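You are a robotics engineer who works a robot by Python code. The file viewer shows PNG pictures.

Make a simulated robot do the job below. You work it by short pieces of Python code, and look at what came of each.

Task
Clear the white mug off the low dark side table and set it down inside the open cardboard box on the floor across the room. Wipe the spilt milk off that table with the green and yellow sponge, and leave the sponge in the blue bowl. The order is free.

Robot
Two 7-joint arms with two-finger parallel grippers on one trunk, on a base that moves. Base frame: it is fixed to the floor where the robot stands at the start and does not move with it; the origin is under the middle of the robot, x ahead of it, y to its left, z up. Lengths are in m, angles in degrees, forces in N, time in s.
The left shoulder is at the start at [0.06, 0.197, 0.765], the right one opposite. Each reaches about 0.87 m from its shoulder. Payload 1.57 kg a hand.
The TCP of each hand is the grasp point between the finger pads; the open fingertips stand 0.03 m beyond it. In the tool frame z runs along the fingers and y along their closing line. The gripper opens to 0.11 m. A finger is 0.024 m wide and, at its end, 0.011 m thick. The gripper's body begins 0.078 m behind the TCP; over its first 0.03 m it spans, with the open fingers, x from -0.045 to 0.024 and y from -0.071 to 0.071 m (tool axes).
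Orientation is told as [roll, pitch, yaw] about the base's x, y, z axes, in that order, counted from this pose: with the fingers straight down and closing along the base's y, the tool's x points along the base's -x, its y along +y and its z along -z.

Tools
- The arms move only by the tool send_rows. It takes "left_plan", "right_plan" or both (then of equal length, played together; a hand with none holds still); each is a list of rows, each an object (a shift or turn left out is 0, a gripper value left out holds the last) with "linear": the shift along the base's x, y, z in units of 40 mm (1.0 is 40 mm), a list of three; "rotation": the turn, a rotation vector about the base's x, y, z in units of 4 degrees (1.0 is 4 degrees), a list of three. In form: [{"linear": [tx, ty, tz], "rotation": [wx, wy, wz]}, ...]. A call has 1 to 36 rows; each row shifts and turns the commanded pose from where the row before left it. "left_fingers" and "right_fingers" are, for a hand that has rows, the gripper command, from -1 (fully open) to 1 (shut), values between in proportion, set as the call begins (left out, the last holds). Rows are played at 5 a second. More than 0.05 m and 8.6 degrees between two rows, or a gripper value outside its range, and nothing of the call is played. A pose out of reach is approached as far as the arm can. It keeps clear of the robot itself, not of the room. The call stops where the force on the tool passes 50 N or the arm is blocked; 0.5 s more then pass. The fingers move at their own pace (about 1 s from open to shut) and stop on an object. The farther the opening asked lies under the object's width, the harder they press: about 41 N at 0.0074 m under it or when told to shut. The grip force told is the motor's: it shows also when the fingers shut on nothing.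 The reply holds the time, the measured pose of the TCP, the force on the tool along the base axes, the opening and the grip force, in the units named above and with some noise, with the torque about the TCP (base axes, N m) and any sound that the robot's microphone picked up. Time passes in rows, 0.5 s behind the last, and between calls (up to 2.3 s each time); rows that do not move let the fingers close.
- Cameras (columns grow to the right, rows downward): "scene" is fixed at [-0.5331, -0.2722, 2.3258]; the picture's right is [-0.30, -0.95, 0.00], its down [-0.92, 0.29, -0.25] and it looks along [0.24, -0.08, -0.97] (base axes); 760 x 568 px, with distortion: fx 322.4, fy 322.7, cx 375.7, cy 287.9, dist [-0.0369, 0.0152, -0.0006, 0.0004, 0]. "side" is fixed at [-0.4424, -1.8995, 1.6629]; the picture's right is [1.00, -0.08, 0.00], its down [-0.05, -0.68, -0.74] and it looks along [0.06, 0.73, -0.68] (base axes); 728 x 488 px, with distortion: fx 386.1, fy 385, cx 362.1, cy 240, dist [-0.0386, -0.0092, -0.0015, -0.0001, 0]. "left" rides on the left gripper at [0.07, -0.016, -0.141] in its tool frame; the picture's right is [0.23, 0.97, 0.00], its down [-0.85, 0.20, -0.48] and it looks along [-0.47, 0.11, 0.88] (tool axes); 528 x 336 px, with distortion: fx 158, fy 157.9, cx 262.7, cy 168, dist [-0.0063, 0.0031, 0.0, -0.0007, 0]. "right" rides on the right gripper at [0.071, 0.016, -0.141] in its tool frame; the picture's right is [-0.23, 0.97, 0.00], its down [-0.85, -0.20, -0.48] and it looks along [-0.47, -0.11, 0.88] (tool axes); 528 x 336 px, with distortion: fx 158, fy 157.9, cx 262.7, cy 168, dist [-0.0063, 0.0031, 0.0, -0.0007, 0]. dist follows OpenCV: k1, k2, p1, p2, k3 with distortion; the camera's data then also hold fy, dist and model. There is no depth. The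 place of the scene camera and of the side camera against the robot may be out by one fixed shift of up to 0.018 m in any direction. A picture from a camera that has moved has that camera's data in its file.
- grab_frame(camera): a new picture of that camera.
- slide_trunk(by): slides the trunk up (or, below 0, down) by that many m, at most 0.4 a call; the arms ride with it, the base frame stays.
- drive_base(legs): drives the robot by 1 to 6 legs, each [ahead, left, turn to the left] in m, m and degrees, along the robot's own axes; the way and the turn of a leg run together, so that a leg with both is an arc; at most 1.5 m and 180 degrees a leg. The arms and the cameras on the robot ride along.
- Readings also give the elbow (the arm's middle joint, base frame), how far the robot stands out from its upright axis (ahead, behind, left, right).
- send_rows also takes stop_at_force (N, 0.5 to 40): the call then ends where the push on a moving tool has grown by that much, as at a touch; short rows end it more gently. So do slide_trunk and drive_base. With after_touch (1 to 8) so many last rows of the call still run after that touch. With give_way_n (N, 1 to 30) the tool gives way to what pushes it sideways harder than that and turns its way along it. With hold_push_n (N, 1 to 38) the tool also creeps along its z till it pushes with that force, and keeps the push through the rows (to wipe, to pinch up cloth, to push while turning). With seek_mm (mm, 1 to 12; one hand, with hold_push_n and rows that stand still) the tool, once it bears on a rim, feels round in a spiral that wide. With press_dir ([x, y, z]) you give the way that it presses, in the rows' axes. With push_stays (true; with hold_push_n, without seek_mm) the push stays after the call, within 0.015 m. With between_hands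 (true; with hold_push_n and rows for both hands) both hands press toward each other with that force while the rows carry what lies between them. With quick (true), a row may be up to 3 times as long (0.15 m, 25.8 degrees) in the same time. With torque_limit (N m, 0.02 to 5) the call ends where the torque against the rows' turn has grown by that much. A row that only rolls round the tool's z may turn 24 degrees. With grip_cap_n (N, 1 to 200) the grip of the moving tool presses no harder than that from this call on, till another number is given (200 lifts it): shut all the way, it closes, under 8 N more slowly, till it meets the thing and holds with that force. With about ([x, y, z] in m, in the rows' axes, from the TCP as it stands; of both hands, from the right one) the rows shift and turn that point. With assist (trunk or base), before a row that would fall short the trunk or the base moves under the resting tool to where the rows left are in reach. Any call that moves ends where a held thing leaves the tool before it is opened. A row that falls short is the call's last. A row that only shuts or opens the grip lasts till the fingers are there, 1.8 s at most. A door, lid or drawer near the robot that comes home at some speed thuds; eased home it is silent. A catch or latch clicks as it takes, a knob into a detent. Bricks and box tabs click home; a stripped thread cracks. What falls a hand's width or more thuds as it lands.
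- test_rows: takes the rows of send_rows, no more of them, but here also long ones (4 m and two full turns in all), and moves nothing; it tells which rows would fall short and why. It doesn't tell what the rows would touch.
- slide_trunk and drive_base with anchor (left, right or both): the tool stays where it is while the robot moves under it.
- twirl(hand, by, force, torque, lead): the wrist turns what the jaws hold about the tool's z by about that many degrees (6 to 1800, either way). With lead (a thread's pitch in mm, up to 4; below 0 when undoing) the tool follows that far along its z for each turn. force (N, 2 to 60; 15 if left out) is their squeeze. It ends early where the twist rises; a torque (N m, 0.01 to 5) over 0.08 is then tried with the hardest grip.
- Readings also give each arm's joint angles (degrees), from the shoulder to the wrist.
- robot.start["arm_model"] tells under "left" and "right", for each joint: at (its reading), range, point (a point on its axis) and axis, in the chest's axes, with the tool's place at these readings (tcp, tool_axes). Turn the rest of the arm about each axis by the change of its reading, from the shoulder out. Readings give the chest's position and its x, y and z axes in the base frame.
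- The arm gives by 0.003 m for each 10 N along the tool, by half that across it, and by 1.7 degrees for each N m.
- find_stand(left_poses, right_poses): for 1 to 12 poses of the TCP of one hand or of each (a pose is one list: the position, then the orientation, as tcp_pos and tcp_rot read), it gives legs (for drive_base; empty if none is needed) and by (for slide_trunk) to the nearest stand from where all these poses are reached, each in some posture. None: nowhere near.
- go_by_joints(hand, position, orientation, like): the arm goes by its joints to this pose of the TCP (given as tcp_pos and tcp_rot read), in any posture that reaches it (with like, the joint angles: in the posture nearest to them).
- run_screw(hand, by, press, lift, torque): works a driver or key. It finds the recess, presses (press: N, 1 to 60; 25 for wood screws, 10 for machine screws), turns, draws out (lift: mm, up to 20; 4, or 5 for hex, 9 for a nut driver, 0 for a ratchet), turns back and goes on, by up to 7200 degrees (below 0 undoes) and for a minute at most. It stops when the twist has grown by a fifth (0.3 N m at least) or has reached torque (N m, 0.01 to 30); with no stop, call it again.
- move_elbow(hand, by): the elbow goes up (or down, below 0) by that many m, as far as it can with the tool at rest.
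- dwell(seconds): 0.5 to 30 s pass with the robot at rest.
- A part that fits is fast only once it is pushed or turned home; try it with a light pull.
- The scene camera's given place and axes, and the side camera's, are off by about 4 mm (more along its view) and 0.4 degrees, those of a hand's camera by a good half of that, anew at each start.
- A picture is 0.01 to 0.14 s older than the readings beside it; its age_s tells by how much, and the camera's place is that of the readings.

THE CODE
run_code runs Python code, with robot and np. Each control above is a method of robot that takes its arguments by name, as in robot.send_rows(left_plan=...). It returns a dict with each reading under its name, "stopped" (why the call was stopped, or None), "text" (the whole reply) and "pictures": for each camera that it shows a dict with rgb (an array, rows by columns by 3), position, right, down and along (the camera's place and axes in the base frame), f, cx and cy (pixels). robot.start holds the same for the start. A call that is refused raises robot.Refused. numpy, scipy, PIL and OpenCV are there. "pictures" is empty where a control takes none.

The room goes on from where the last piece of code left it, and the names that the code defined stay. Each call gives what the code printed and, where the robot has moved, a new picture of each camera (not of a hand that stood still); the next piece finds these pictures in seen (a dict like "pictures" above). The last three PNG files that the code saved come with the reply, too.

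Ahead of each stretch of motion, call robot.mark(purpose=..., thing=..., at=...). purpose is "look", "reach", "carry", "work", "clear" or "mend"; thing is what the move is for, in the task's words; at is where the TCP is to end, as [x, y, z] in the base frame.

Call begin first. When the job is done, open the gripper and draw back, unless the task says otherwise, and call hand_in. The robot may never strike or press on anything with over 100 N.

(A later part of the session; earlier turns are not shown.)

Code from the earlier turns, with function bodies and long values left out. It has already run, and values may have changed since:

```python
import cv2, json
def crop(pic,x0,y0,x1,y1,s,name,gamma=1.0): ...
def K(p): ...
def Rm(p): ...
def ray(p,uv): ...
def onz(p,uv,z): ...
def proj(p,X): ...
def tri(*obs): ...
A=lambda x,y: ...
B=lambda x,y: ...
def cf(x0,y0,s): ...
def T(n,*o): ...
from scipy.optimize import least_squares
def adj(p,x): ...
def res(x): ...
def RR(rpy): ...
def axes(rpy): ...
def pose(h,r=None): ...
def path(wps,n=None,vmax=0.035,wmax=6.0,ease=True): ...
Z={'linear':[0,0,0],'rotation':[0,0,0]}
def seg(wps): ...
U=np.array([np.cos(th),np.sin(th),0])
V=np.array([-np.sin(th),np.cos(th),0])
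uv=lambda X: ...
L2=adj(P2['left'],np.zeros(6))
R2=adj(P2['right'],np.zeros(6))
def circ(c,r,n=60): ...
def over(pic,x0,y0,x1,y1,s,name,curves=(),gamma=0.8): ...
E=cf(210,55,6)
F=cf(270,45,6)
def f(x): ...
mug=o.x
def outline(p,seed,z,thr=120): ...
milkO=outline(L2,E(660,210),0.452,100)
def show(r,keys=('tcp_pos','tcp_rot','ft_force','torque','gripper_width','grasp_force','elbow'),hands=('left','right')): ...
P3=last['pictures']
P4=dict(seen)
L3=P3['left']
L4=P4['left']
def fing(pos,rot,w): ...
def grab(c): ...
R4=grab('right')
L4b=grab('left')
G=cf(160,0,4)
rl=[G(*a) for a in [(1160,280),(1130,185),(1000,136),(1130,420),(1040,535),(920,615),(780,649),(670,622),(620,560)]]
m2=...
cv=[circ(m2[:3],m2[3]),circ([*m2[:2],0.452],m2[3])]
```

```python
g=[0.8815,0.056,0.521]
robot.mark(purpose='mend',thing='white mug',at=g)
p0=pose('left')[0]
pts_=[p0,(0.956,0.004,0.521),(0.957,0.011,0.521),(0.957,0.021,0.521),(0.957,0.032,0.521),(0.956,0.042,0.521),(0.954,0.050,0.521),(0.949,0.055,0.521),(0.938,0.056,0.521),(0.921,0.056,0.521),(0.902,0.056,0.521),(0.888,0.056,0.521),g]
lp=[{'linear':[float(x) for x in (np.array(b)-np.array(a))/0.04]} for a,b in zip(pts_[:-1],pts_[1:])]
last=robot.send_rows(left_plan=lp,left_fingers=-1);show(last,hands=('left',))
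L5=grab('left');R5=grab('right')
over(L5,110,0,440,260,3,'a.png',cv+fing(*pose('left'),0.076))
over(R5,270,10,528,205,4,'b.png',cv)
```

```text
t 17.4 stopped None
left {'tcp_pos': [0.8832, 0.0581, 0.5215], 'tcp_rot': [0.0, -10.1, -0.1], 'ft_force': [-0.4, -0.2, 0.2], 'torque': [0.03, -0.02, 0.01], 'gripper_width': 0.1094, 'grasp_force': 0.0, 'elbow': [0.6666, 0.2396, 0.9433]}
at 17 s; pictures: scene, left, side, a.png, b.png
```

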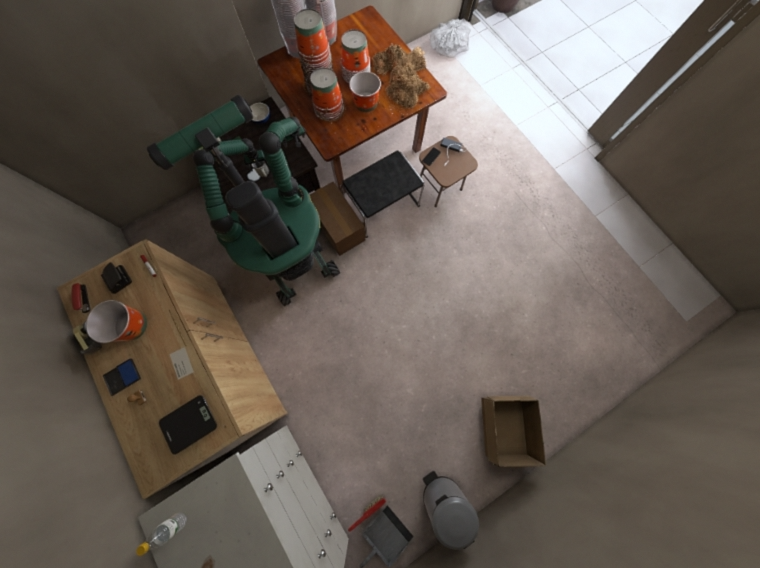

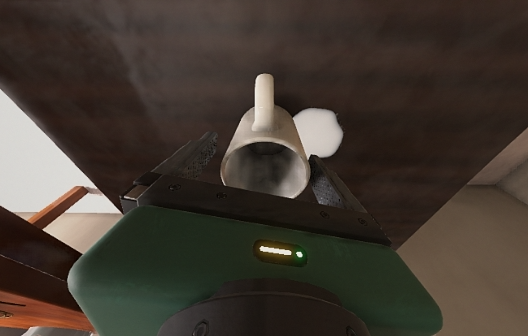

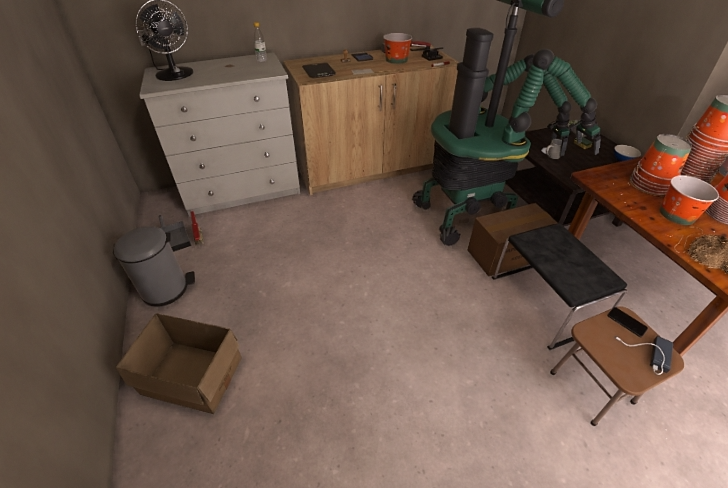

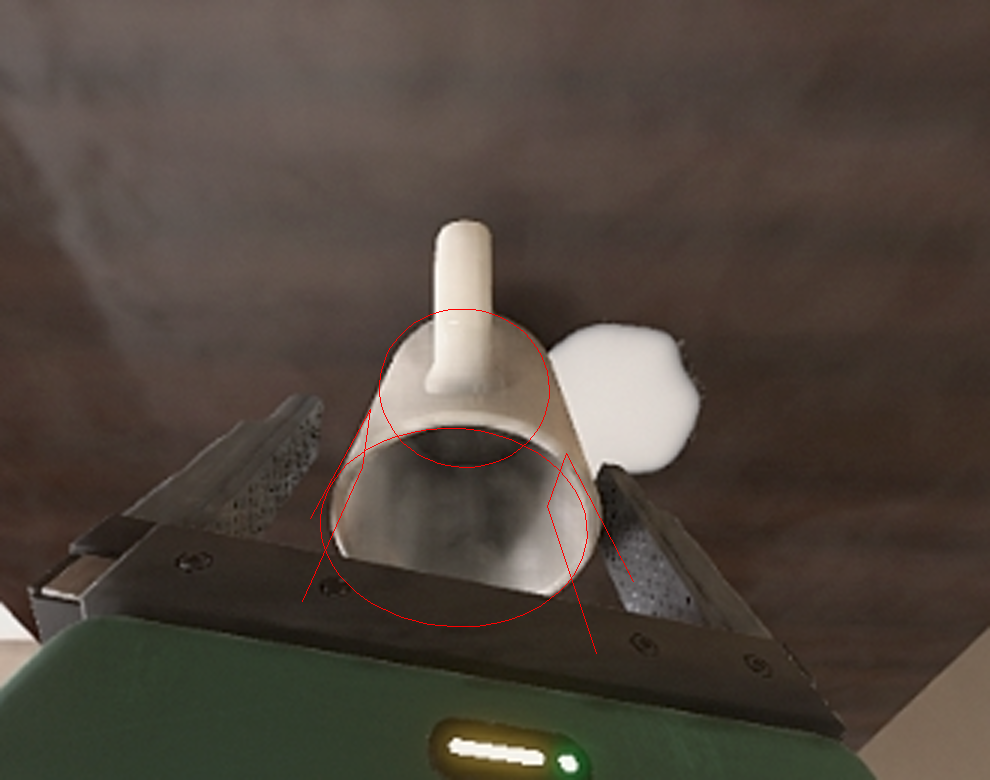

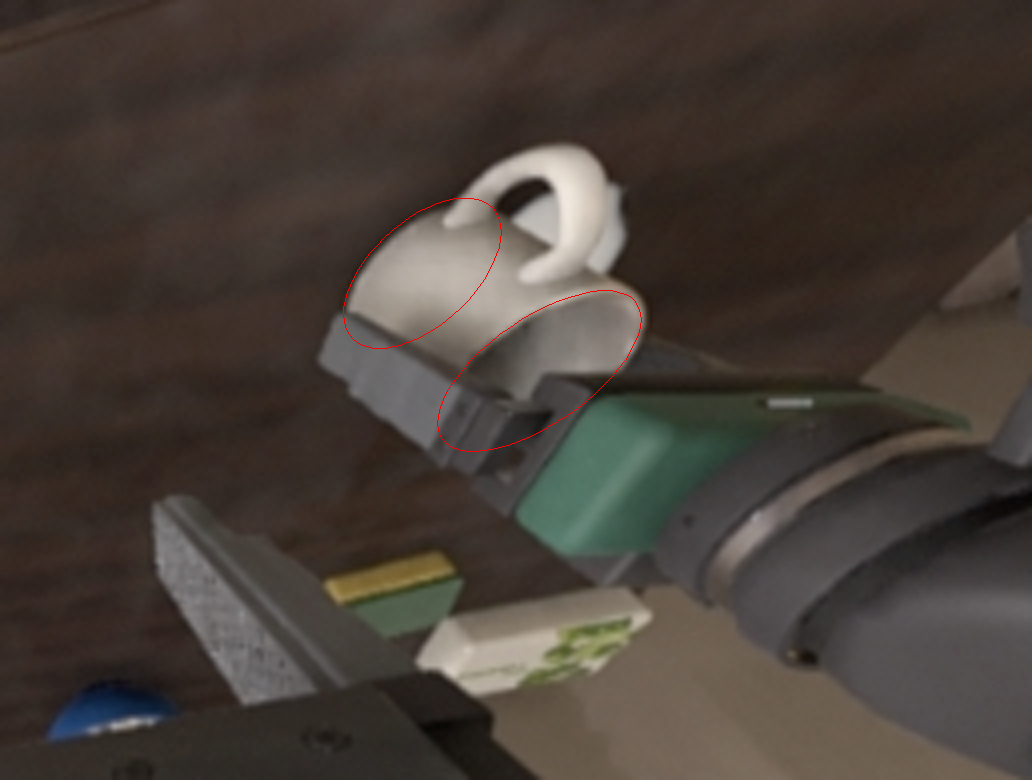

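```python
robot.mark(purpose='reach',thing='white mug',at=[0.881,0.058,0.521])
last=robot.send_rows(left_plan=[{'linear':[-0.06,0,0]}]+[Z]*4,left_fingers=1,grip_cap_n=30);show(last,hands=('left',))
```

```text
t 18.5 stopped None
left {'tcp_pos': [0.8798, 0.0568, 0.5215], 'tcp_rot': [0.1, -9.6, -0.1], 'ft_force': [-0.8, 0.3, 0.4], 'torque': [-0.03, 0.1, -0.04], 'gripper_width': 0.0797, 'grasp_force': 19.8, 'elbow': [0.6619, 0.2384, 0.9463]}
at 19 s; pictures: scene, left, side
```

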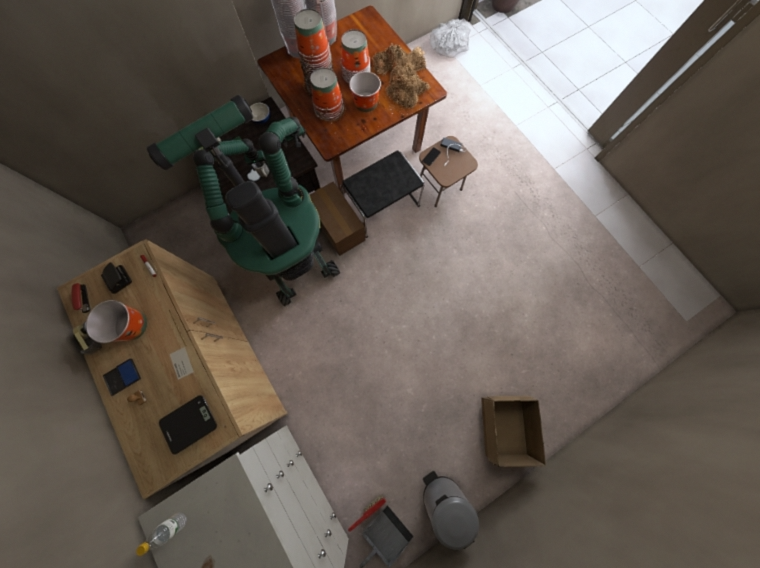

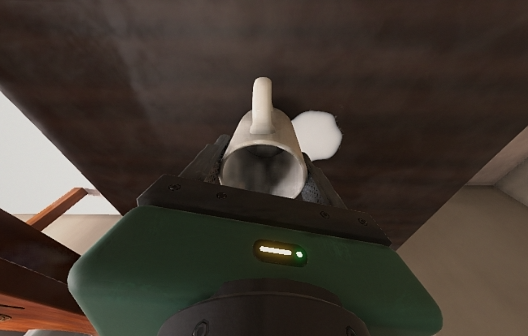

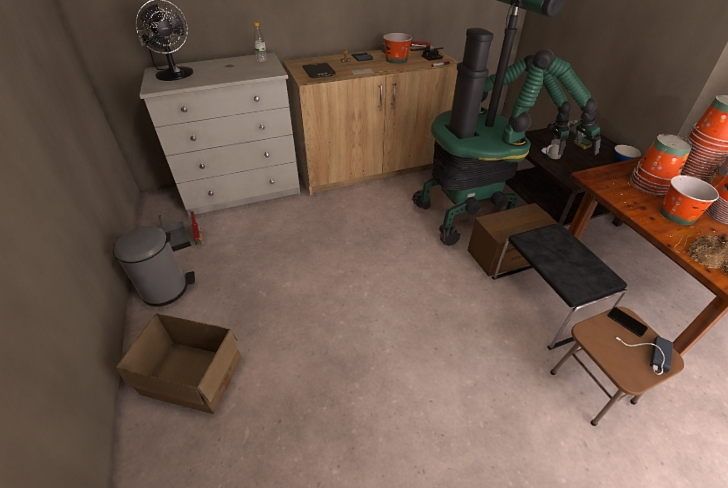

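```python
mug_grasp=pose('left')
lc=[0.784,0.382,0.61]
robot.mark(purpose='carry',thing='white mug',at=lc)
lp=path([pose('left'),((0.876,0.07,0.57),(0,-9.8,1)),(lc,(0,-9.8,15))],vmax=0.03)
rp=[Z]*5+path([pose('right'),((1.095,0.1675,0.567),(0,-22,22))],vmax=0.035)
n=max(len(lp),len(rp));lp+= [Z]*(n-len(lp));rp+=[Z]*(n-len(rp))
t=robot.test_rows(left_plan=lp,right_plan=rp);print(n,t['text'])
if 'every row' in t['text']:
    last=robot.send_rows(left_plan=lp,right_plan=rp,right_fingers=-1);print(last['text'])
```

```text
21 every row is in reach
time: 23.7
left_tcp_pos: [0.7842, 0.3822, 0.6098]
left_tcp_rot: [0.0, -10.2, 15.0]
left_ft_force: [-0.7, -0.9, -2.9]
left_torque: [0.01, -0.01, -0.03]
left_gripper_width: 0.0798
left_grasp_force: 24.7
left_joint angles: [38.2, 18.2, 41.4, 124.0, -22.2, 33.6, 18.7]
left_elbow: [0.5016, 0.3558, 1.0547]
right_tcp_pos: [1.0959, 0.168, 0.5692]
right_tcp_rot: [-0.2, -21.9, 21.9]
right_ft_force: [0.0, -0.1, -0.8]
right_torque: [-0.02, 0.04, 0.02]
right_gripper_width: 0.1099
right_grasp_force: 0.1
right_joint angles: [-3.2, 54.0, 14.1, 67.3, -19.9, 38.8, 15.5]
right_elbow: [0.7649, -0.0133, 0.921]
left joints allow a turn about the tool's z of: [230.0, -180.0]
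right joints allow a turn about the tool's z of: [190.0, -210.0]
trunk travel left (down, up): [-0.261, 0.729]
robot x, y, heading: [0.4006, 0.0737, 14.8]
stands out: [0.726, 0.33, 0.312, 0.307]
chest position: [0.4034, 0.0713, 0.765]
chest axes: [[0.9673, 0.2536, -0.0029], [-0.2536, 0.9673, -0.0006], [0.0027, 0.0014, 1.0]]
at 24 s; pictures: scene, right, left, side
```

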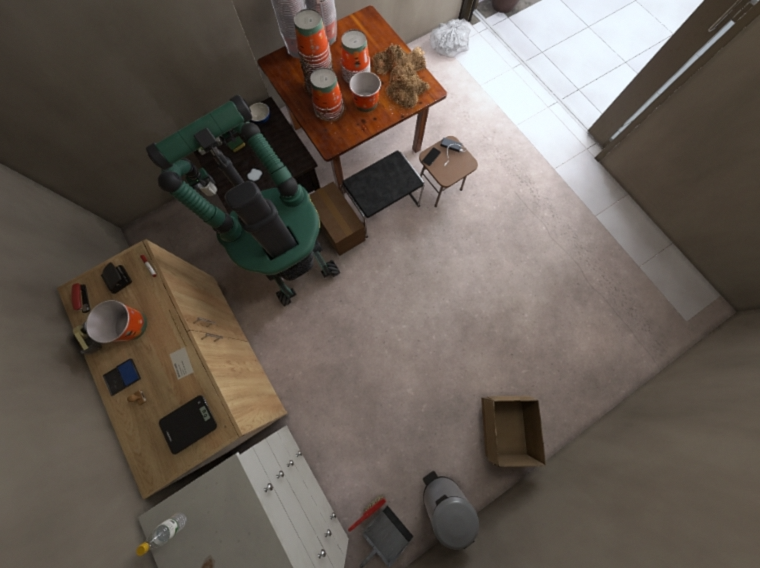

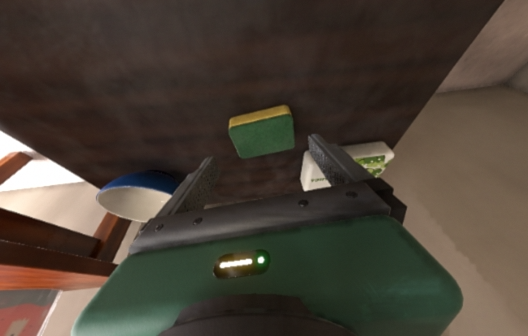

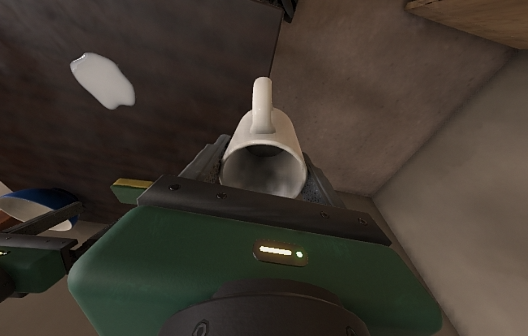

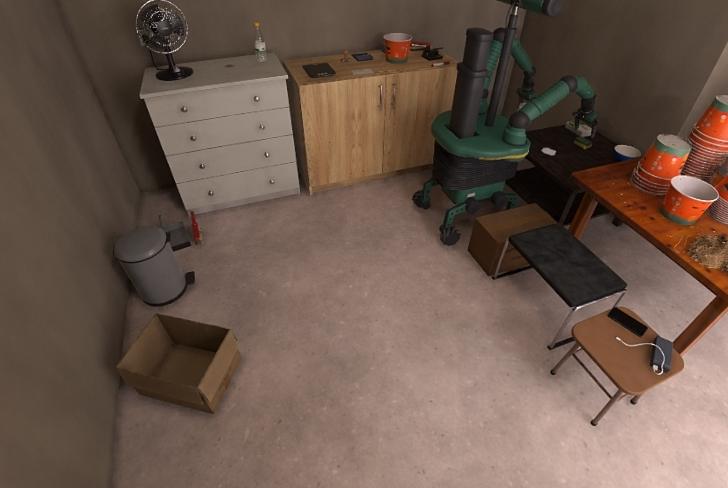

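```python
P6=dict(seen);R6=P6['right'];L6=P6['left']
crop(R6,210,85,330,185,8,'a.png',0.7)
crop(R6,85,155,205,235,8,'b.png',0.7)
over(L6,0,20,200,260,4,'c.png',[milkO],0.7)
```

```text
at 24 s; pictures: a.png, b.png, c.png
```

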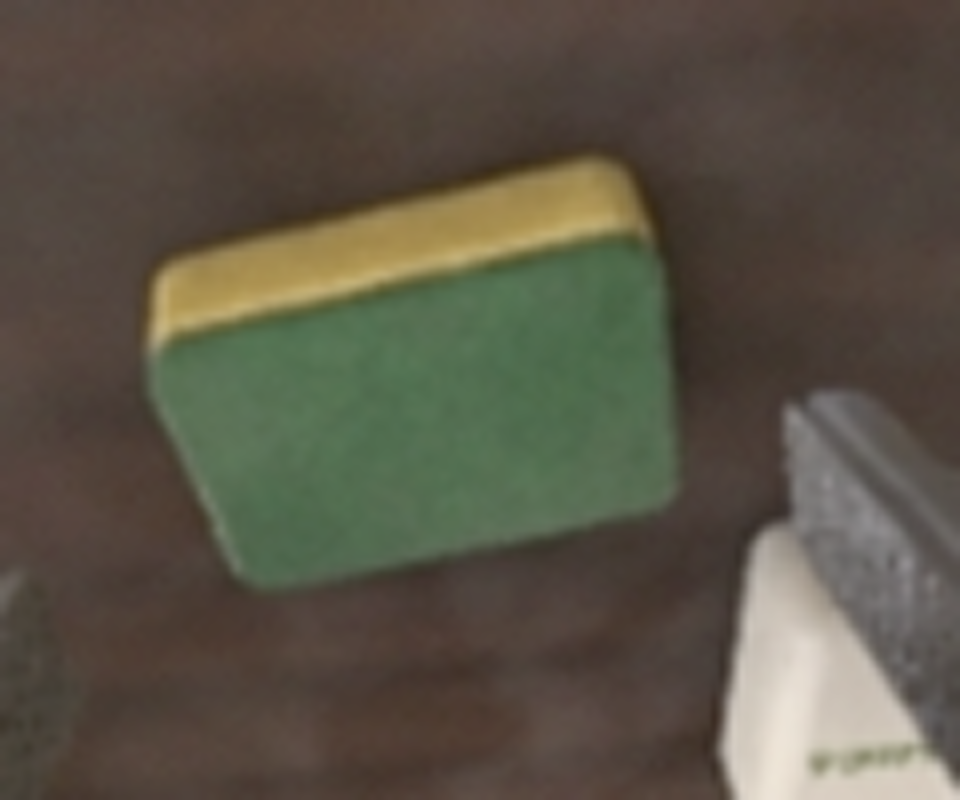

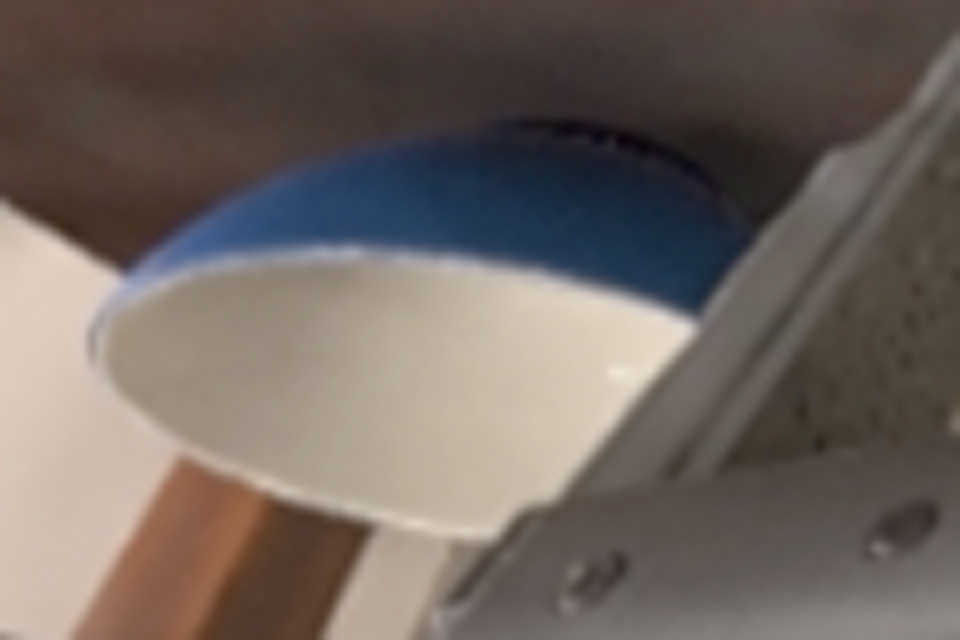

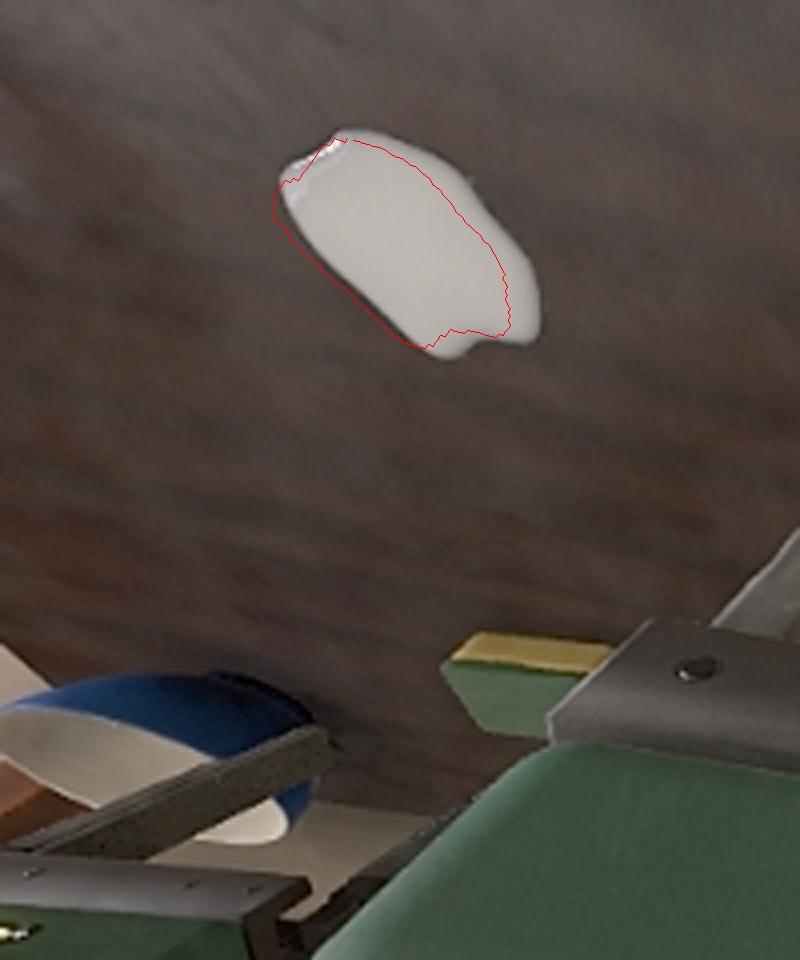

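```python
def cen(O):
    m=cv2.moments((O[:,:2]*1000).astype(np.float32));return np.array([m['m10'],m['m01']])/m['m00']/1000,m['m00']
for z in(0.448,0.452,0.456,0.46):
    print(z,[cen(outline(p,s,z,100)) for p,s in((L2,E(660,210)),(R2,F(790,200)),(L6,(103,80)))])
I=cf(210,85,8)
for z in(0.480,0.484,0.488):
    e={'r':[onz(R6,I(*a),z) for a in[(153,400),(232,570)]],'l':[onz(R6,I(*a),z) for a in[(665,290),(679,485)]],'f':[onz(R6,I(*a),z) for a in[(280,592),(650,513)]],'n':[onz(R6,I(*a),z-0.007) for a in[(185,337),(620,233)]],'nb':[onz(R6,I(*a),z-0.029) for a in[(185,257),(580,156)]]}
    d=e['f'][1]-e['f'][0];yaw=np.degrees(np.arctan2(d[1],d[0]))-90
    a_=np.array([np.cos(np.radians(yaw)),np.sin(np.radians(yaw)),0]);b_=np.array([-a_[1],a_[0],0])
    r_,l_=[np.mean([x@b_ for x in e[k]]) for k in'rl'];f_,n_,nb=[np.mean([x@a_ for x in e[k]]) for k in('f','n','nb')]
    print(z,'yaw',yaw,'len',l_-r_,'wid',f_-n_,f_-nb,'c',a_*(f_+n_)/2+b_*(l_+r_)/2)
J=cf(85,155,8);Kk=cf(0,20,4)
T('sp NR y/g',(R6,I(152,350)),(L6,Kk(450,658)),(L2,E(468,799)),(R2,F(508,700)))
T('sp FR top',(R6,I(248,588)),(L6,Kk(481,732)))
br=[(R6,J(*a)) for a in[(90,350),(140,290),(250,255),(350,248),(520,265),(690,318),(140,428),(270,497),(400,533),(480,540)]]+[(L6,Kk(*a)) for a in[(30,708),(120,722),(200,752),(288,822),(260,843),(215,835),(90,805),(10,765)]]
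o=least_squares(lambda x:[np.linalg.norm(onz(p,u,x[2])[:2]-x[:2])-x[3] for p,u in br],[1.289,-0.018,0.522,0.078]);print('bowl',o.x,np.abs(o.fun).max())
for z in (0.518,0.522,0.526):
  o=least_squares(lambda x:[np.linalg.norm(onz(p,u,z)[:2]-x[:2])-x[2] for p,u in br[:10]],[1.289,-0.018,0.078]);print('bowl',z,o.x,np.abs(o.fun).max())
print('tissue',onz(R6,I(760,535),0.452),onz(R6,I(720,750),0.452))
```

```text
0.448 [(array([0.8795, 0.1156]), 4857.384992576903), (array([0.8822, 0.1193]), 4877.105044315569), (array([0.8771, 0.1188]), 5516.240175852319)]
0.452 [(array([0.8789, 0.1143]), 4743.3991524048615), (array([0.8805, 0.1151]), 4759.83643196593), (array([0.8746, 0.1219]), 5364.4422014926095)]
0.456 [(array([0.8783, 0.113 ]), 4630.766448487993), (array([0.8789, 0.111 ]), 4643.993340210756), (array([0.8721, 0.1249]), 5214.7612340864725)]
0.46 [(array([0.8777, 0.1117]), 4519.488321897574), (array([0.8772, 0.1069]), 4529.579274380347), (array([0.8696, 0.128 ]), 5067.198577289702)]
0.48 yaw 21.92934547497164 len 0.09608451663342898 wid 0.06345551433530772 0.06682147546231199 c [1.1384 0.183  0.    ]
0.484 yaw 21.92934547497174 len 0.09409724638247907 wid 0.06204873870288763 0.06509628345600271 c [1.1352 0.1821 0.    ]
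0.488 yaw 21.929345474971683 len 0.09210997613152921 wid 0.06064196307046732 0.06337109144969344 c [1.132  0.1812 0.    ]
sp NR y/g [1.1257 0.1298 0.4735] [0.0012, 0.0043, 0.0019, 0.0047]
sp FR top [1.1855 0.1502 0.4768] [0.0002, 0.0002]
bowl [ 1.3283 -0.0443  0.5009  0.0806] 0.010655770635774733
bowl 0.518 [ 1.2976 -0.0215  0.0772] 0.002085215046851857
bowl 0.522 [ 1.2894 -0.0174  0.0752] 0.002031541357219252
bowl 0.526 [ 1.2813 -0.0132  0.0732] 0.00197786809468313
tissue [1.1819 0.2772 0.452 ] [1.2713 0.2988 0.452 ]
at 24 s; pictures: none, as the robot has not moved
```

```python
g=[1.128,0.179,0.493]
robot.mark(purpose='reach',thing='green and yellow sponge',at=g)
rp=path([pose('right'),(g,(0,-22,22))],vmax=0.02)
last=robot.send_rows(right_plan=rp);show(last,hands=('right',))
R7=grab('right');L7=grab('left')
over(R7,170,80,360,220,6,'a.png',fing(*pose('right'),0.11))
crop(L7,40,140,200,260,6,'b.png',0.7)
```

```text
t 25.6 stopped None
right {'tcp_pos': [1.1286, 0.1796, 0.4921], 'tcp_rot': [0.2, -21.9, 22.3], 'ft_force': [-0.7, -0.2, -0.4], 'torque': [0.01, 0.01, -0.02], 'gripper_width': 0.1099, 'grasp_force': 0.2, 'elbow': [0.7945, 0.0045, 0.8404]}
at 26 s; pictures: scene, right, side, a.png, b.png
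```

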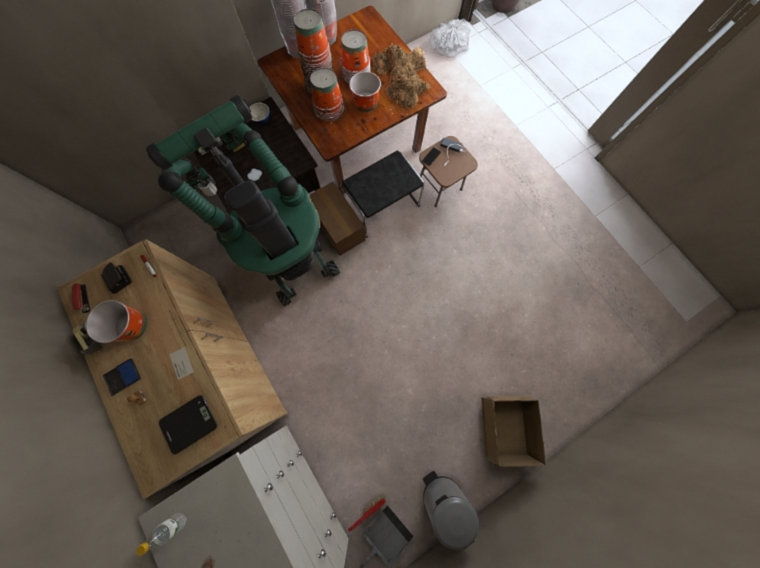

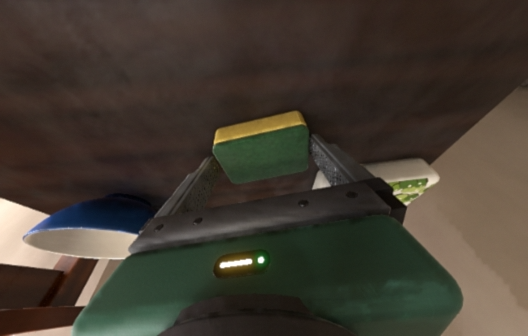

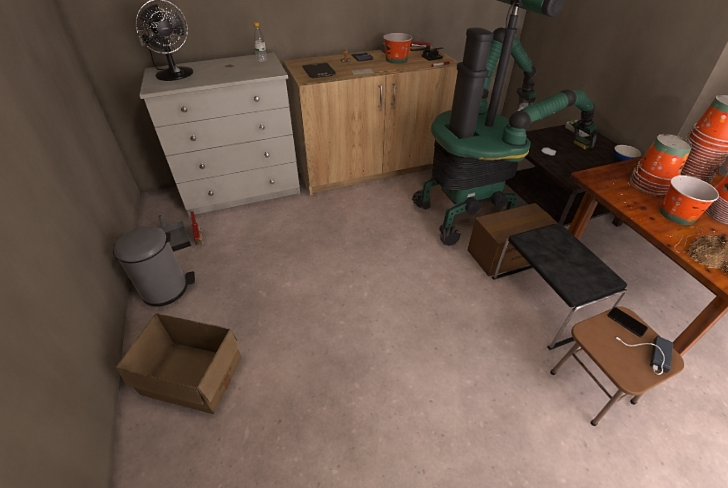

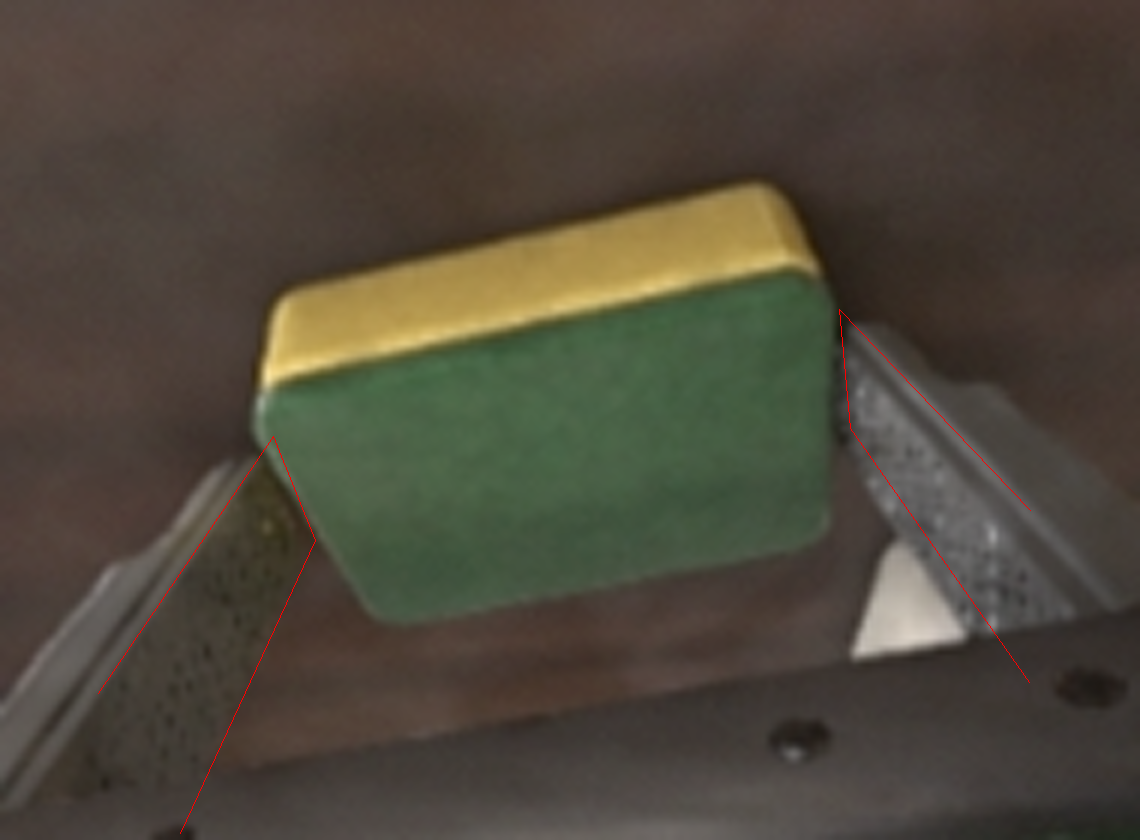

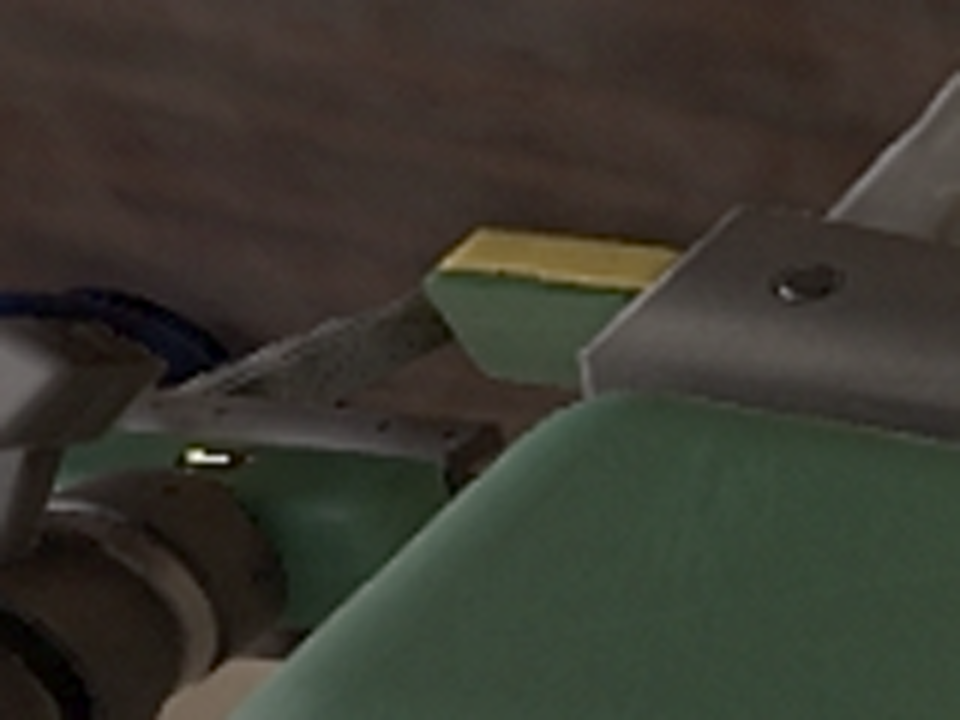

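```python
M=cf(170,80,6)
T('FR',(R6,I(248,588)),(R7,M(380,621)));T('FL',(R6,I(673,503)),(R7,M(823,538)));T('NLb',(R6,I(600,157)),(R7,M(768,184)));T('NRb',(R6,I(165,265)),(R7,M(284,293)))
last=robot.send_rows(right_plan=[Z]*4,right_fingers=1,grip_cap_n=25);show(last)
```

```text
FR [1.1833 0.1508 0.4792] [0.0006, 0.0006]
FL [1.1462 0.2362 0.4827] [0.0007, 0.0007]
NLb [1.0783 0.2023 0.475 ] [0.0005, 0.0005]
NRb [1.1304 0.1298 0.4395] [0.0002, 0.0002]
t 30.1 stopped None
left {'tcp_pos': [0.7826, 0.3814, 0.6108], 'tcp_rot': [-0.1, -10.2, 15.0], 'ft_force': [0.7, -0.1, -3.0], 'torque': [0.03, -0.01, -0.01], 'gripper_width': 0.0798, 'grasp_force': 24.0, 'elbow': [0.5029, 0.3615, 1.0518]}
right {'tcp_pos': [1.1294, 0.1786, 0.499], 'tcp_rot': [0.1, -22.5, 22.1], 'ft_force': [1.0, -0.6, 10.2], 'torque': [0.03, -0.09, 0.0], 'gripper_width': 0.0329, 'grasp_force': 17.8, 'elbow': [0.7928, 0.0004, 0.8435]}
at 30 s; pictures: scene, right, side
```

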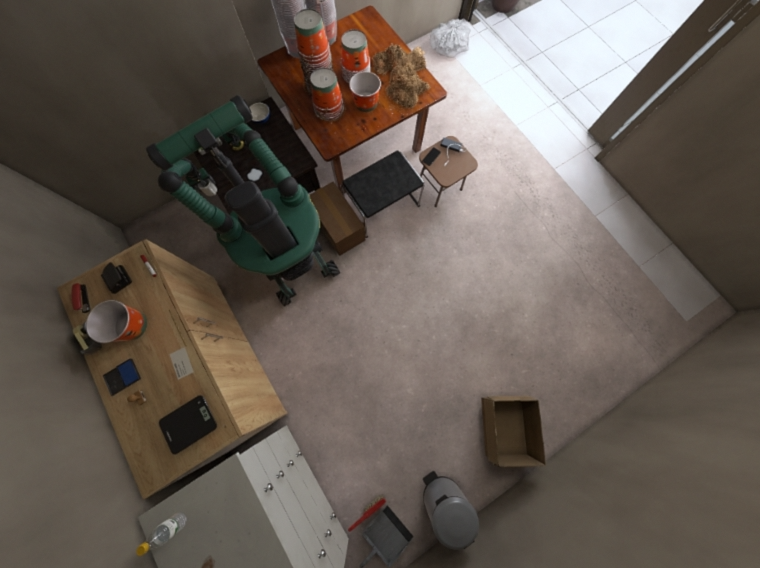

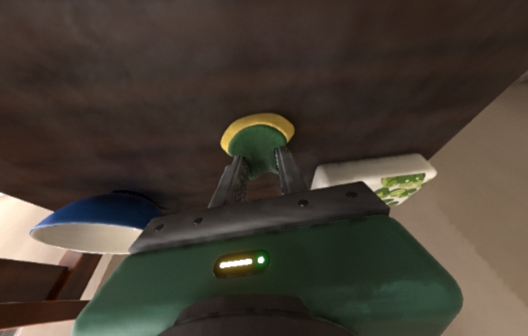

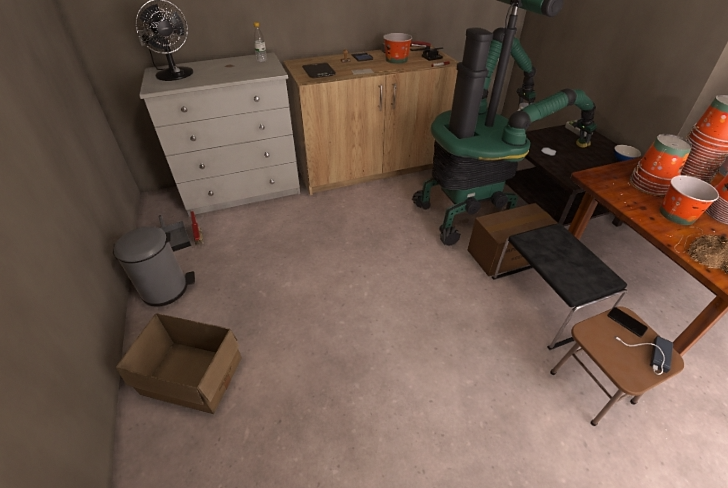

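```python
R8=grab('right');L8=grab('left')
crop(R8,190,90,330,215,8,'a.png',0.7)
crop(L8,70,160,190,240,8,'b.png',0.7)
crop(seen['side'],555,100,615,160,14,'c.png',0.6)
r=robot.grab_frame(camera='right');print(r['text'])
```

```text
taken
at 30 s; pictures: a.png, b.png, c.png
```

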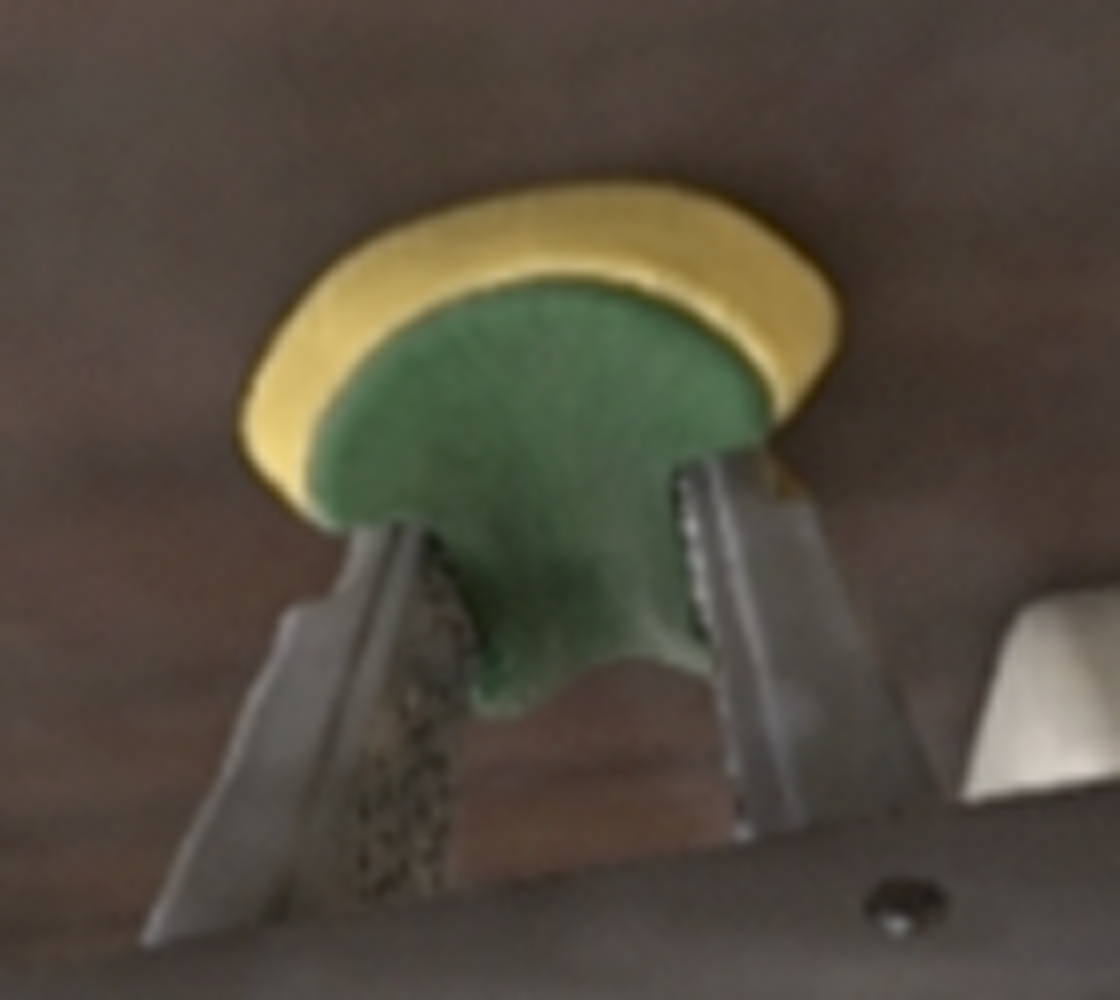

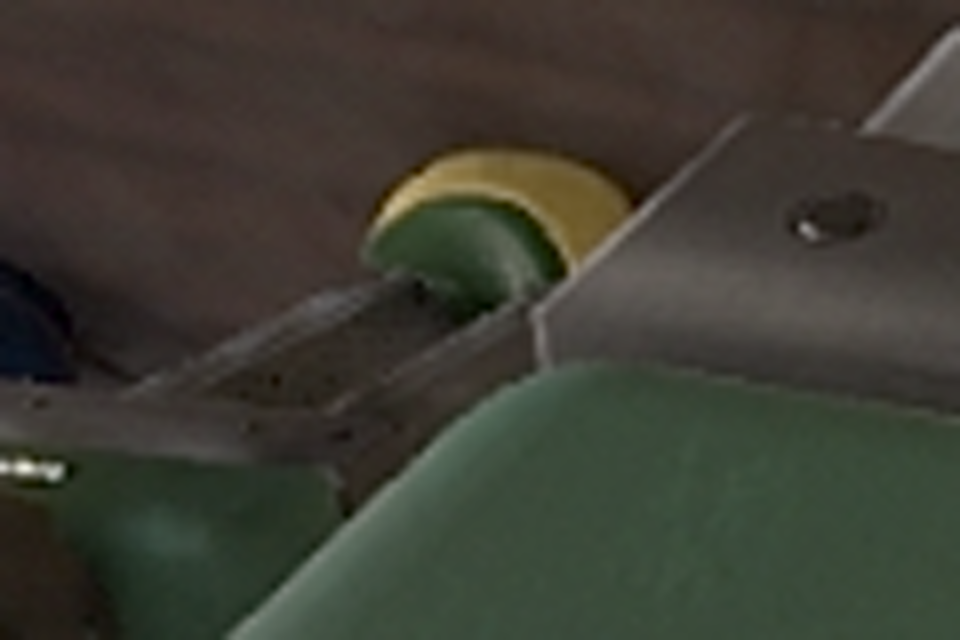

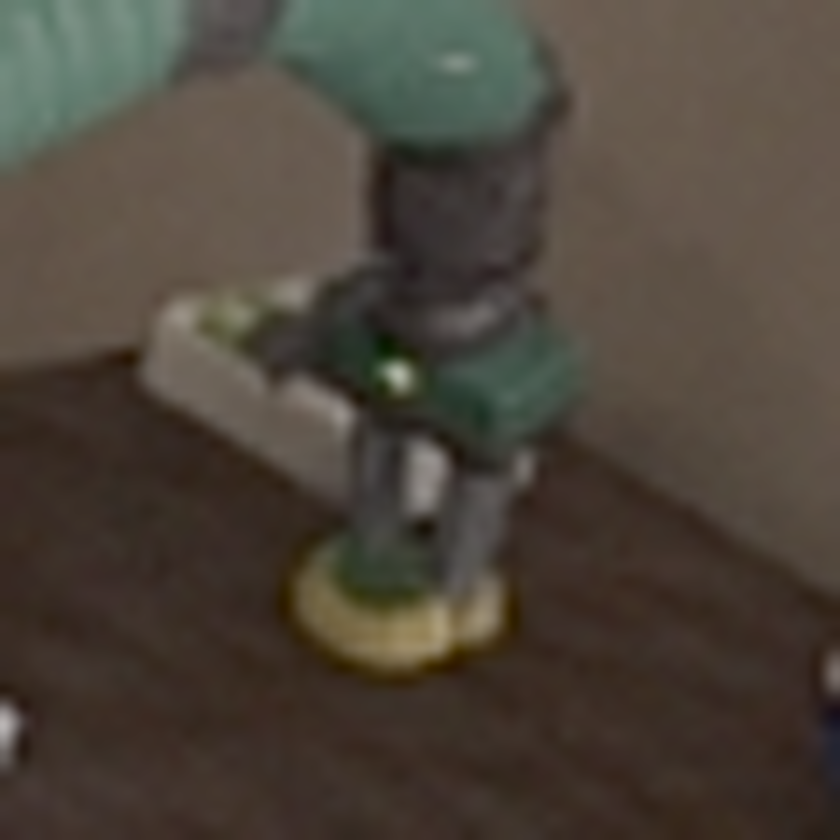

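```python
robot.mark(purpose='mend',thing='green and yellow sponge',at=[1.128,0.179,0.493])
last=robot.send_rows(right_plan=[Z]*3,right_fingers=1-2*0.066/0.11);print(last['text'])
R8=grab('right');L8=grab('left')
crop(R8,190,90,330,215,8,'a.png',0.7)
crop(L8,70,160,190,240,8,'b.png',0.7)
```

```text
time: 31.8
left_tcp_pos: [0.7833, 0.3818, 0.6105]
left_tcp_rot: [0.0, -10.2, 15.0]
left_ft_force: [-0.8, 0.3, -2.9]
left_mean force: [0.01, 0.09, -2.88]
left_torque: [0.01, -0.02, 0.07]
left_gripper_width: 0.0798
left_grasp_force: 24.7
left_joint angles: [38.0, 18.2, 41.4, 124.0, -22.3, 33.6, 18.9]
left_elbow: [0.5042, 0.3578, 1.0539]
right_tcp_pos: [1.1299, 0.1787, 0.4988]
right_tcp_rot: [0.3, -22.3, 21.8]
right_ft_force: [-0.8, -0.6, 2.3]
right_mean force: [-0.31, -0.22, 5.88]
right_torque: [0.0, 0.0, 0.01]
right_gripper_width: 0.0674
right_grasp_force: 6.0
right_joint angles: [-4.5, 69.2, 13.6, 50.7, -19.6, 39.4, 12.6]
right_elbow: [0.7928, 0.0004, 0.8435]
right joints allow a turn about the tool's z of: [180.0, -200.0]
trunk travel left (down, up): [-0.261, 0.729]
robot x, y, heading: [0.4005, 0.0737, 14.8]
stands out: [0.76, 0.33, 0.312, 0.307]
chest position: [0.4033, 0.071, 0.765]
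chest axes: [[0.9673, 0.2535, -0.0026], [-0.2535, 0.9673, -0.0007], [0.0023, 0.0013, 1.0]]
at 32 s; pictures: scene, right, side, a.png, b.png
```

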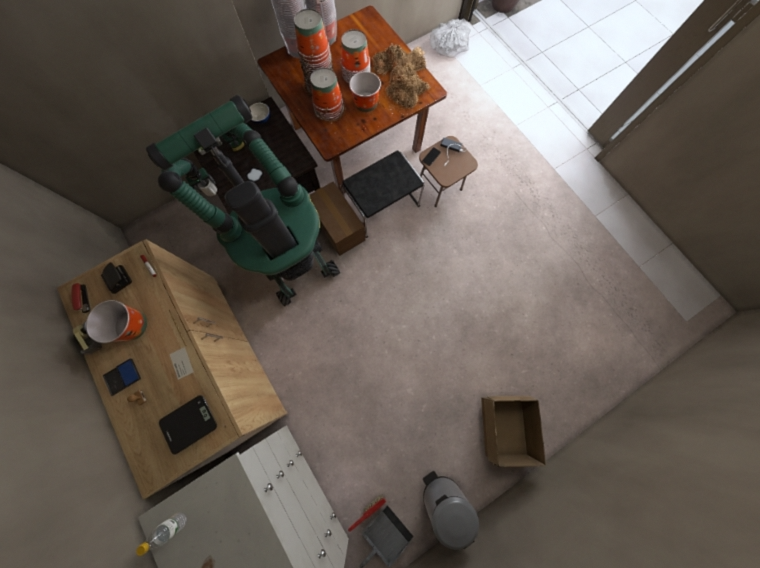

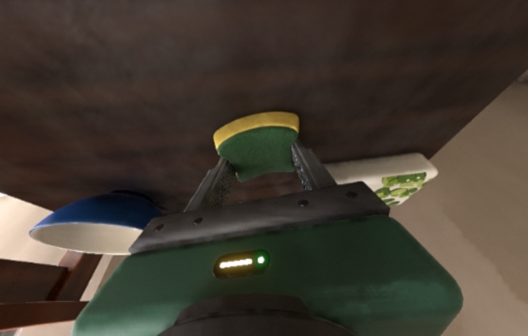

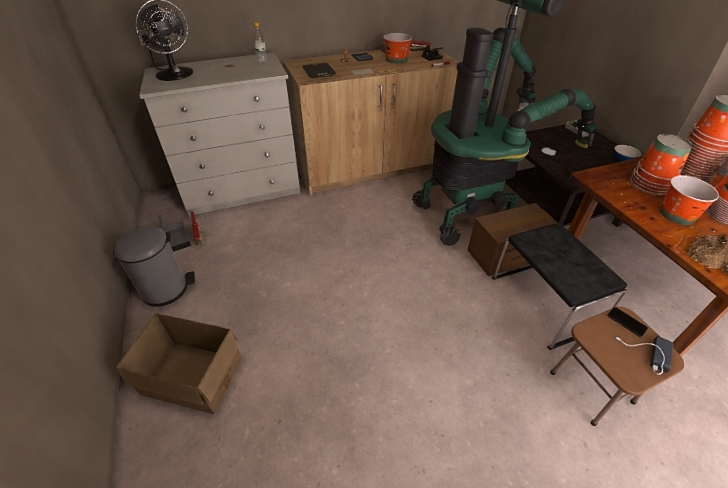

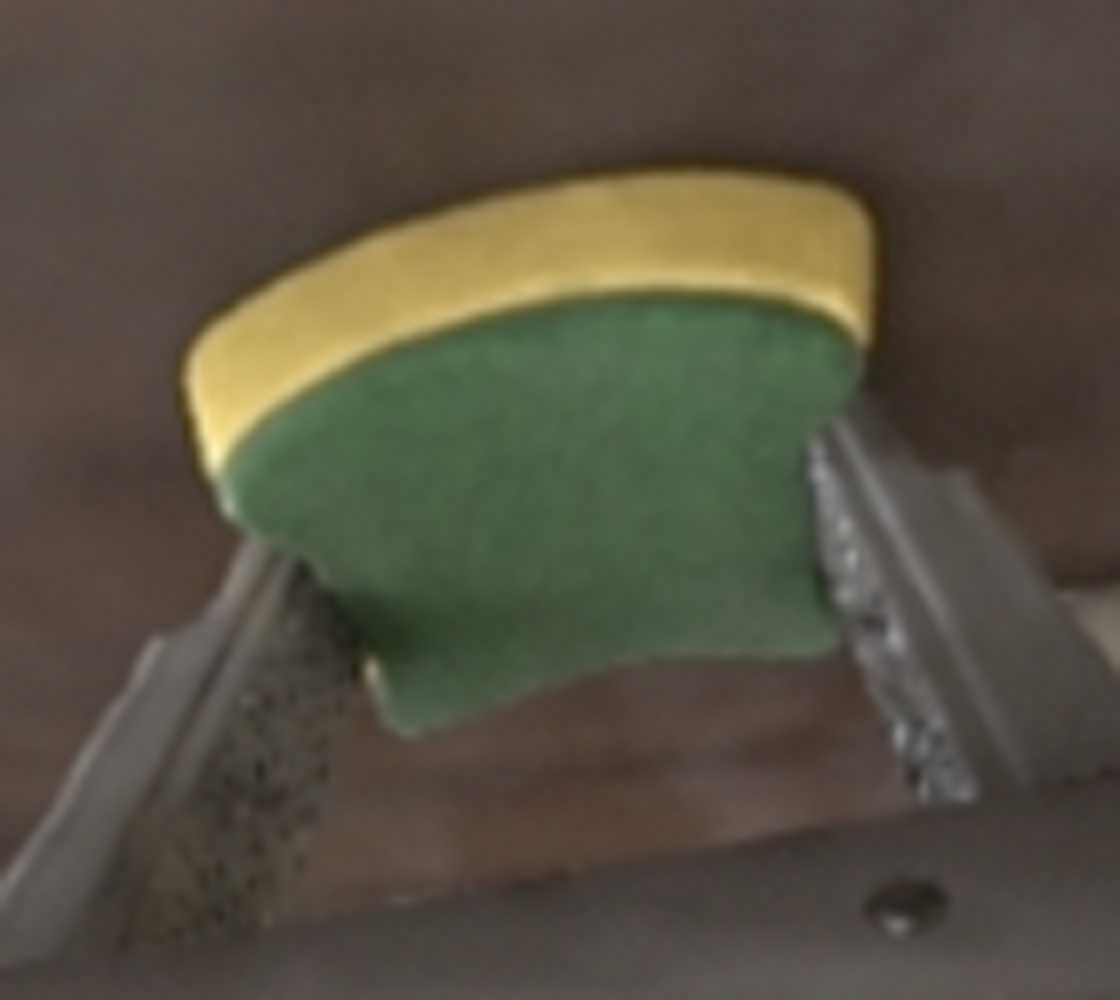

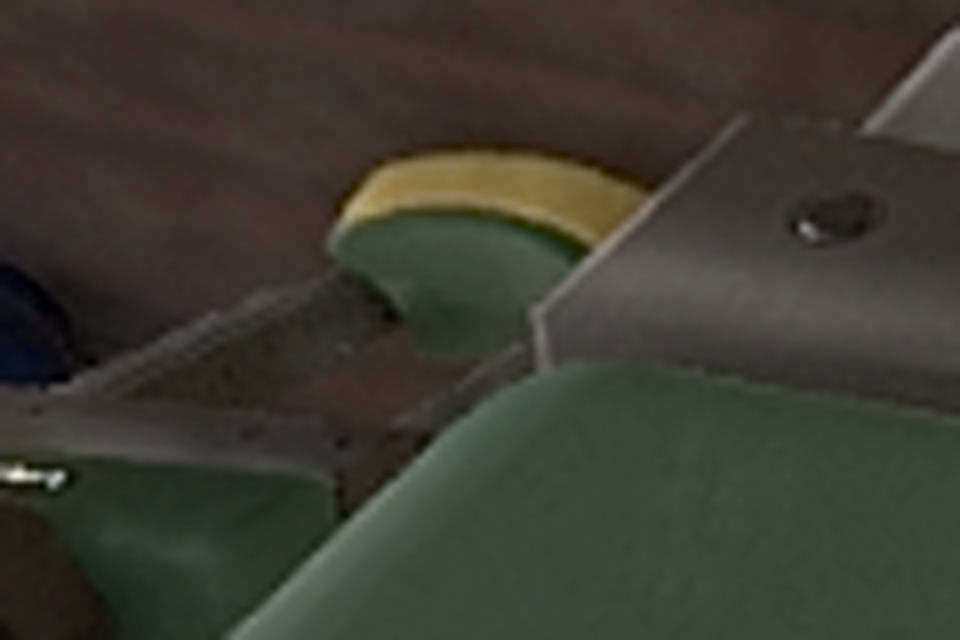

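```python
def tv(u,v,z): return U*u+V*v+[0,0,z]
s0=tv(0.962,-0.128,0.502)
robot.mark(purpose='carry',thing='green and yellow sponge',at=[float(x) for x in s0])
rp=path([pose('right'),(tv(1.115,-0.121,0.525),(0,-22.3,21)),(tv(0.985,-0.127,0.523),(0,-22.3,16)),(s0,(0,-22.3,15))],vmax=0.022)
last=robot.send_rows(right_plan=rp);show(last,hands=('right',))
R9=grab('right');L9=grab('left')
over(R9,150,0,380,215,5,'a.png',[milkO])
crop(L9,0,20,200,240,5,'b.png',0.7)
```

```text
t 34.5 stopped None
right {'tcp_pos': [0.9606, 0.126, 0.498], 'tcp_rot': [-0.2, -22.4, 15.4], 'ft_force': [2.4, 1.2, 3.2], 'torque': [0.02, -0.09, 0.03], 'gripper_width': 0.0673, 'grasp_force': 6.7, 'elbow': [0.7041, 0.0185, 0.9771]}
at 35 s; pictures: scene, right, side, a.png, b.png
```

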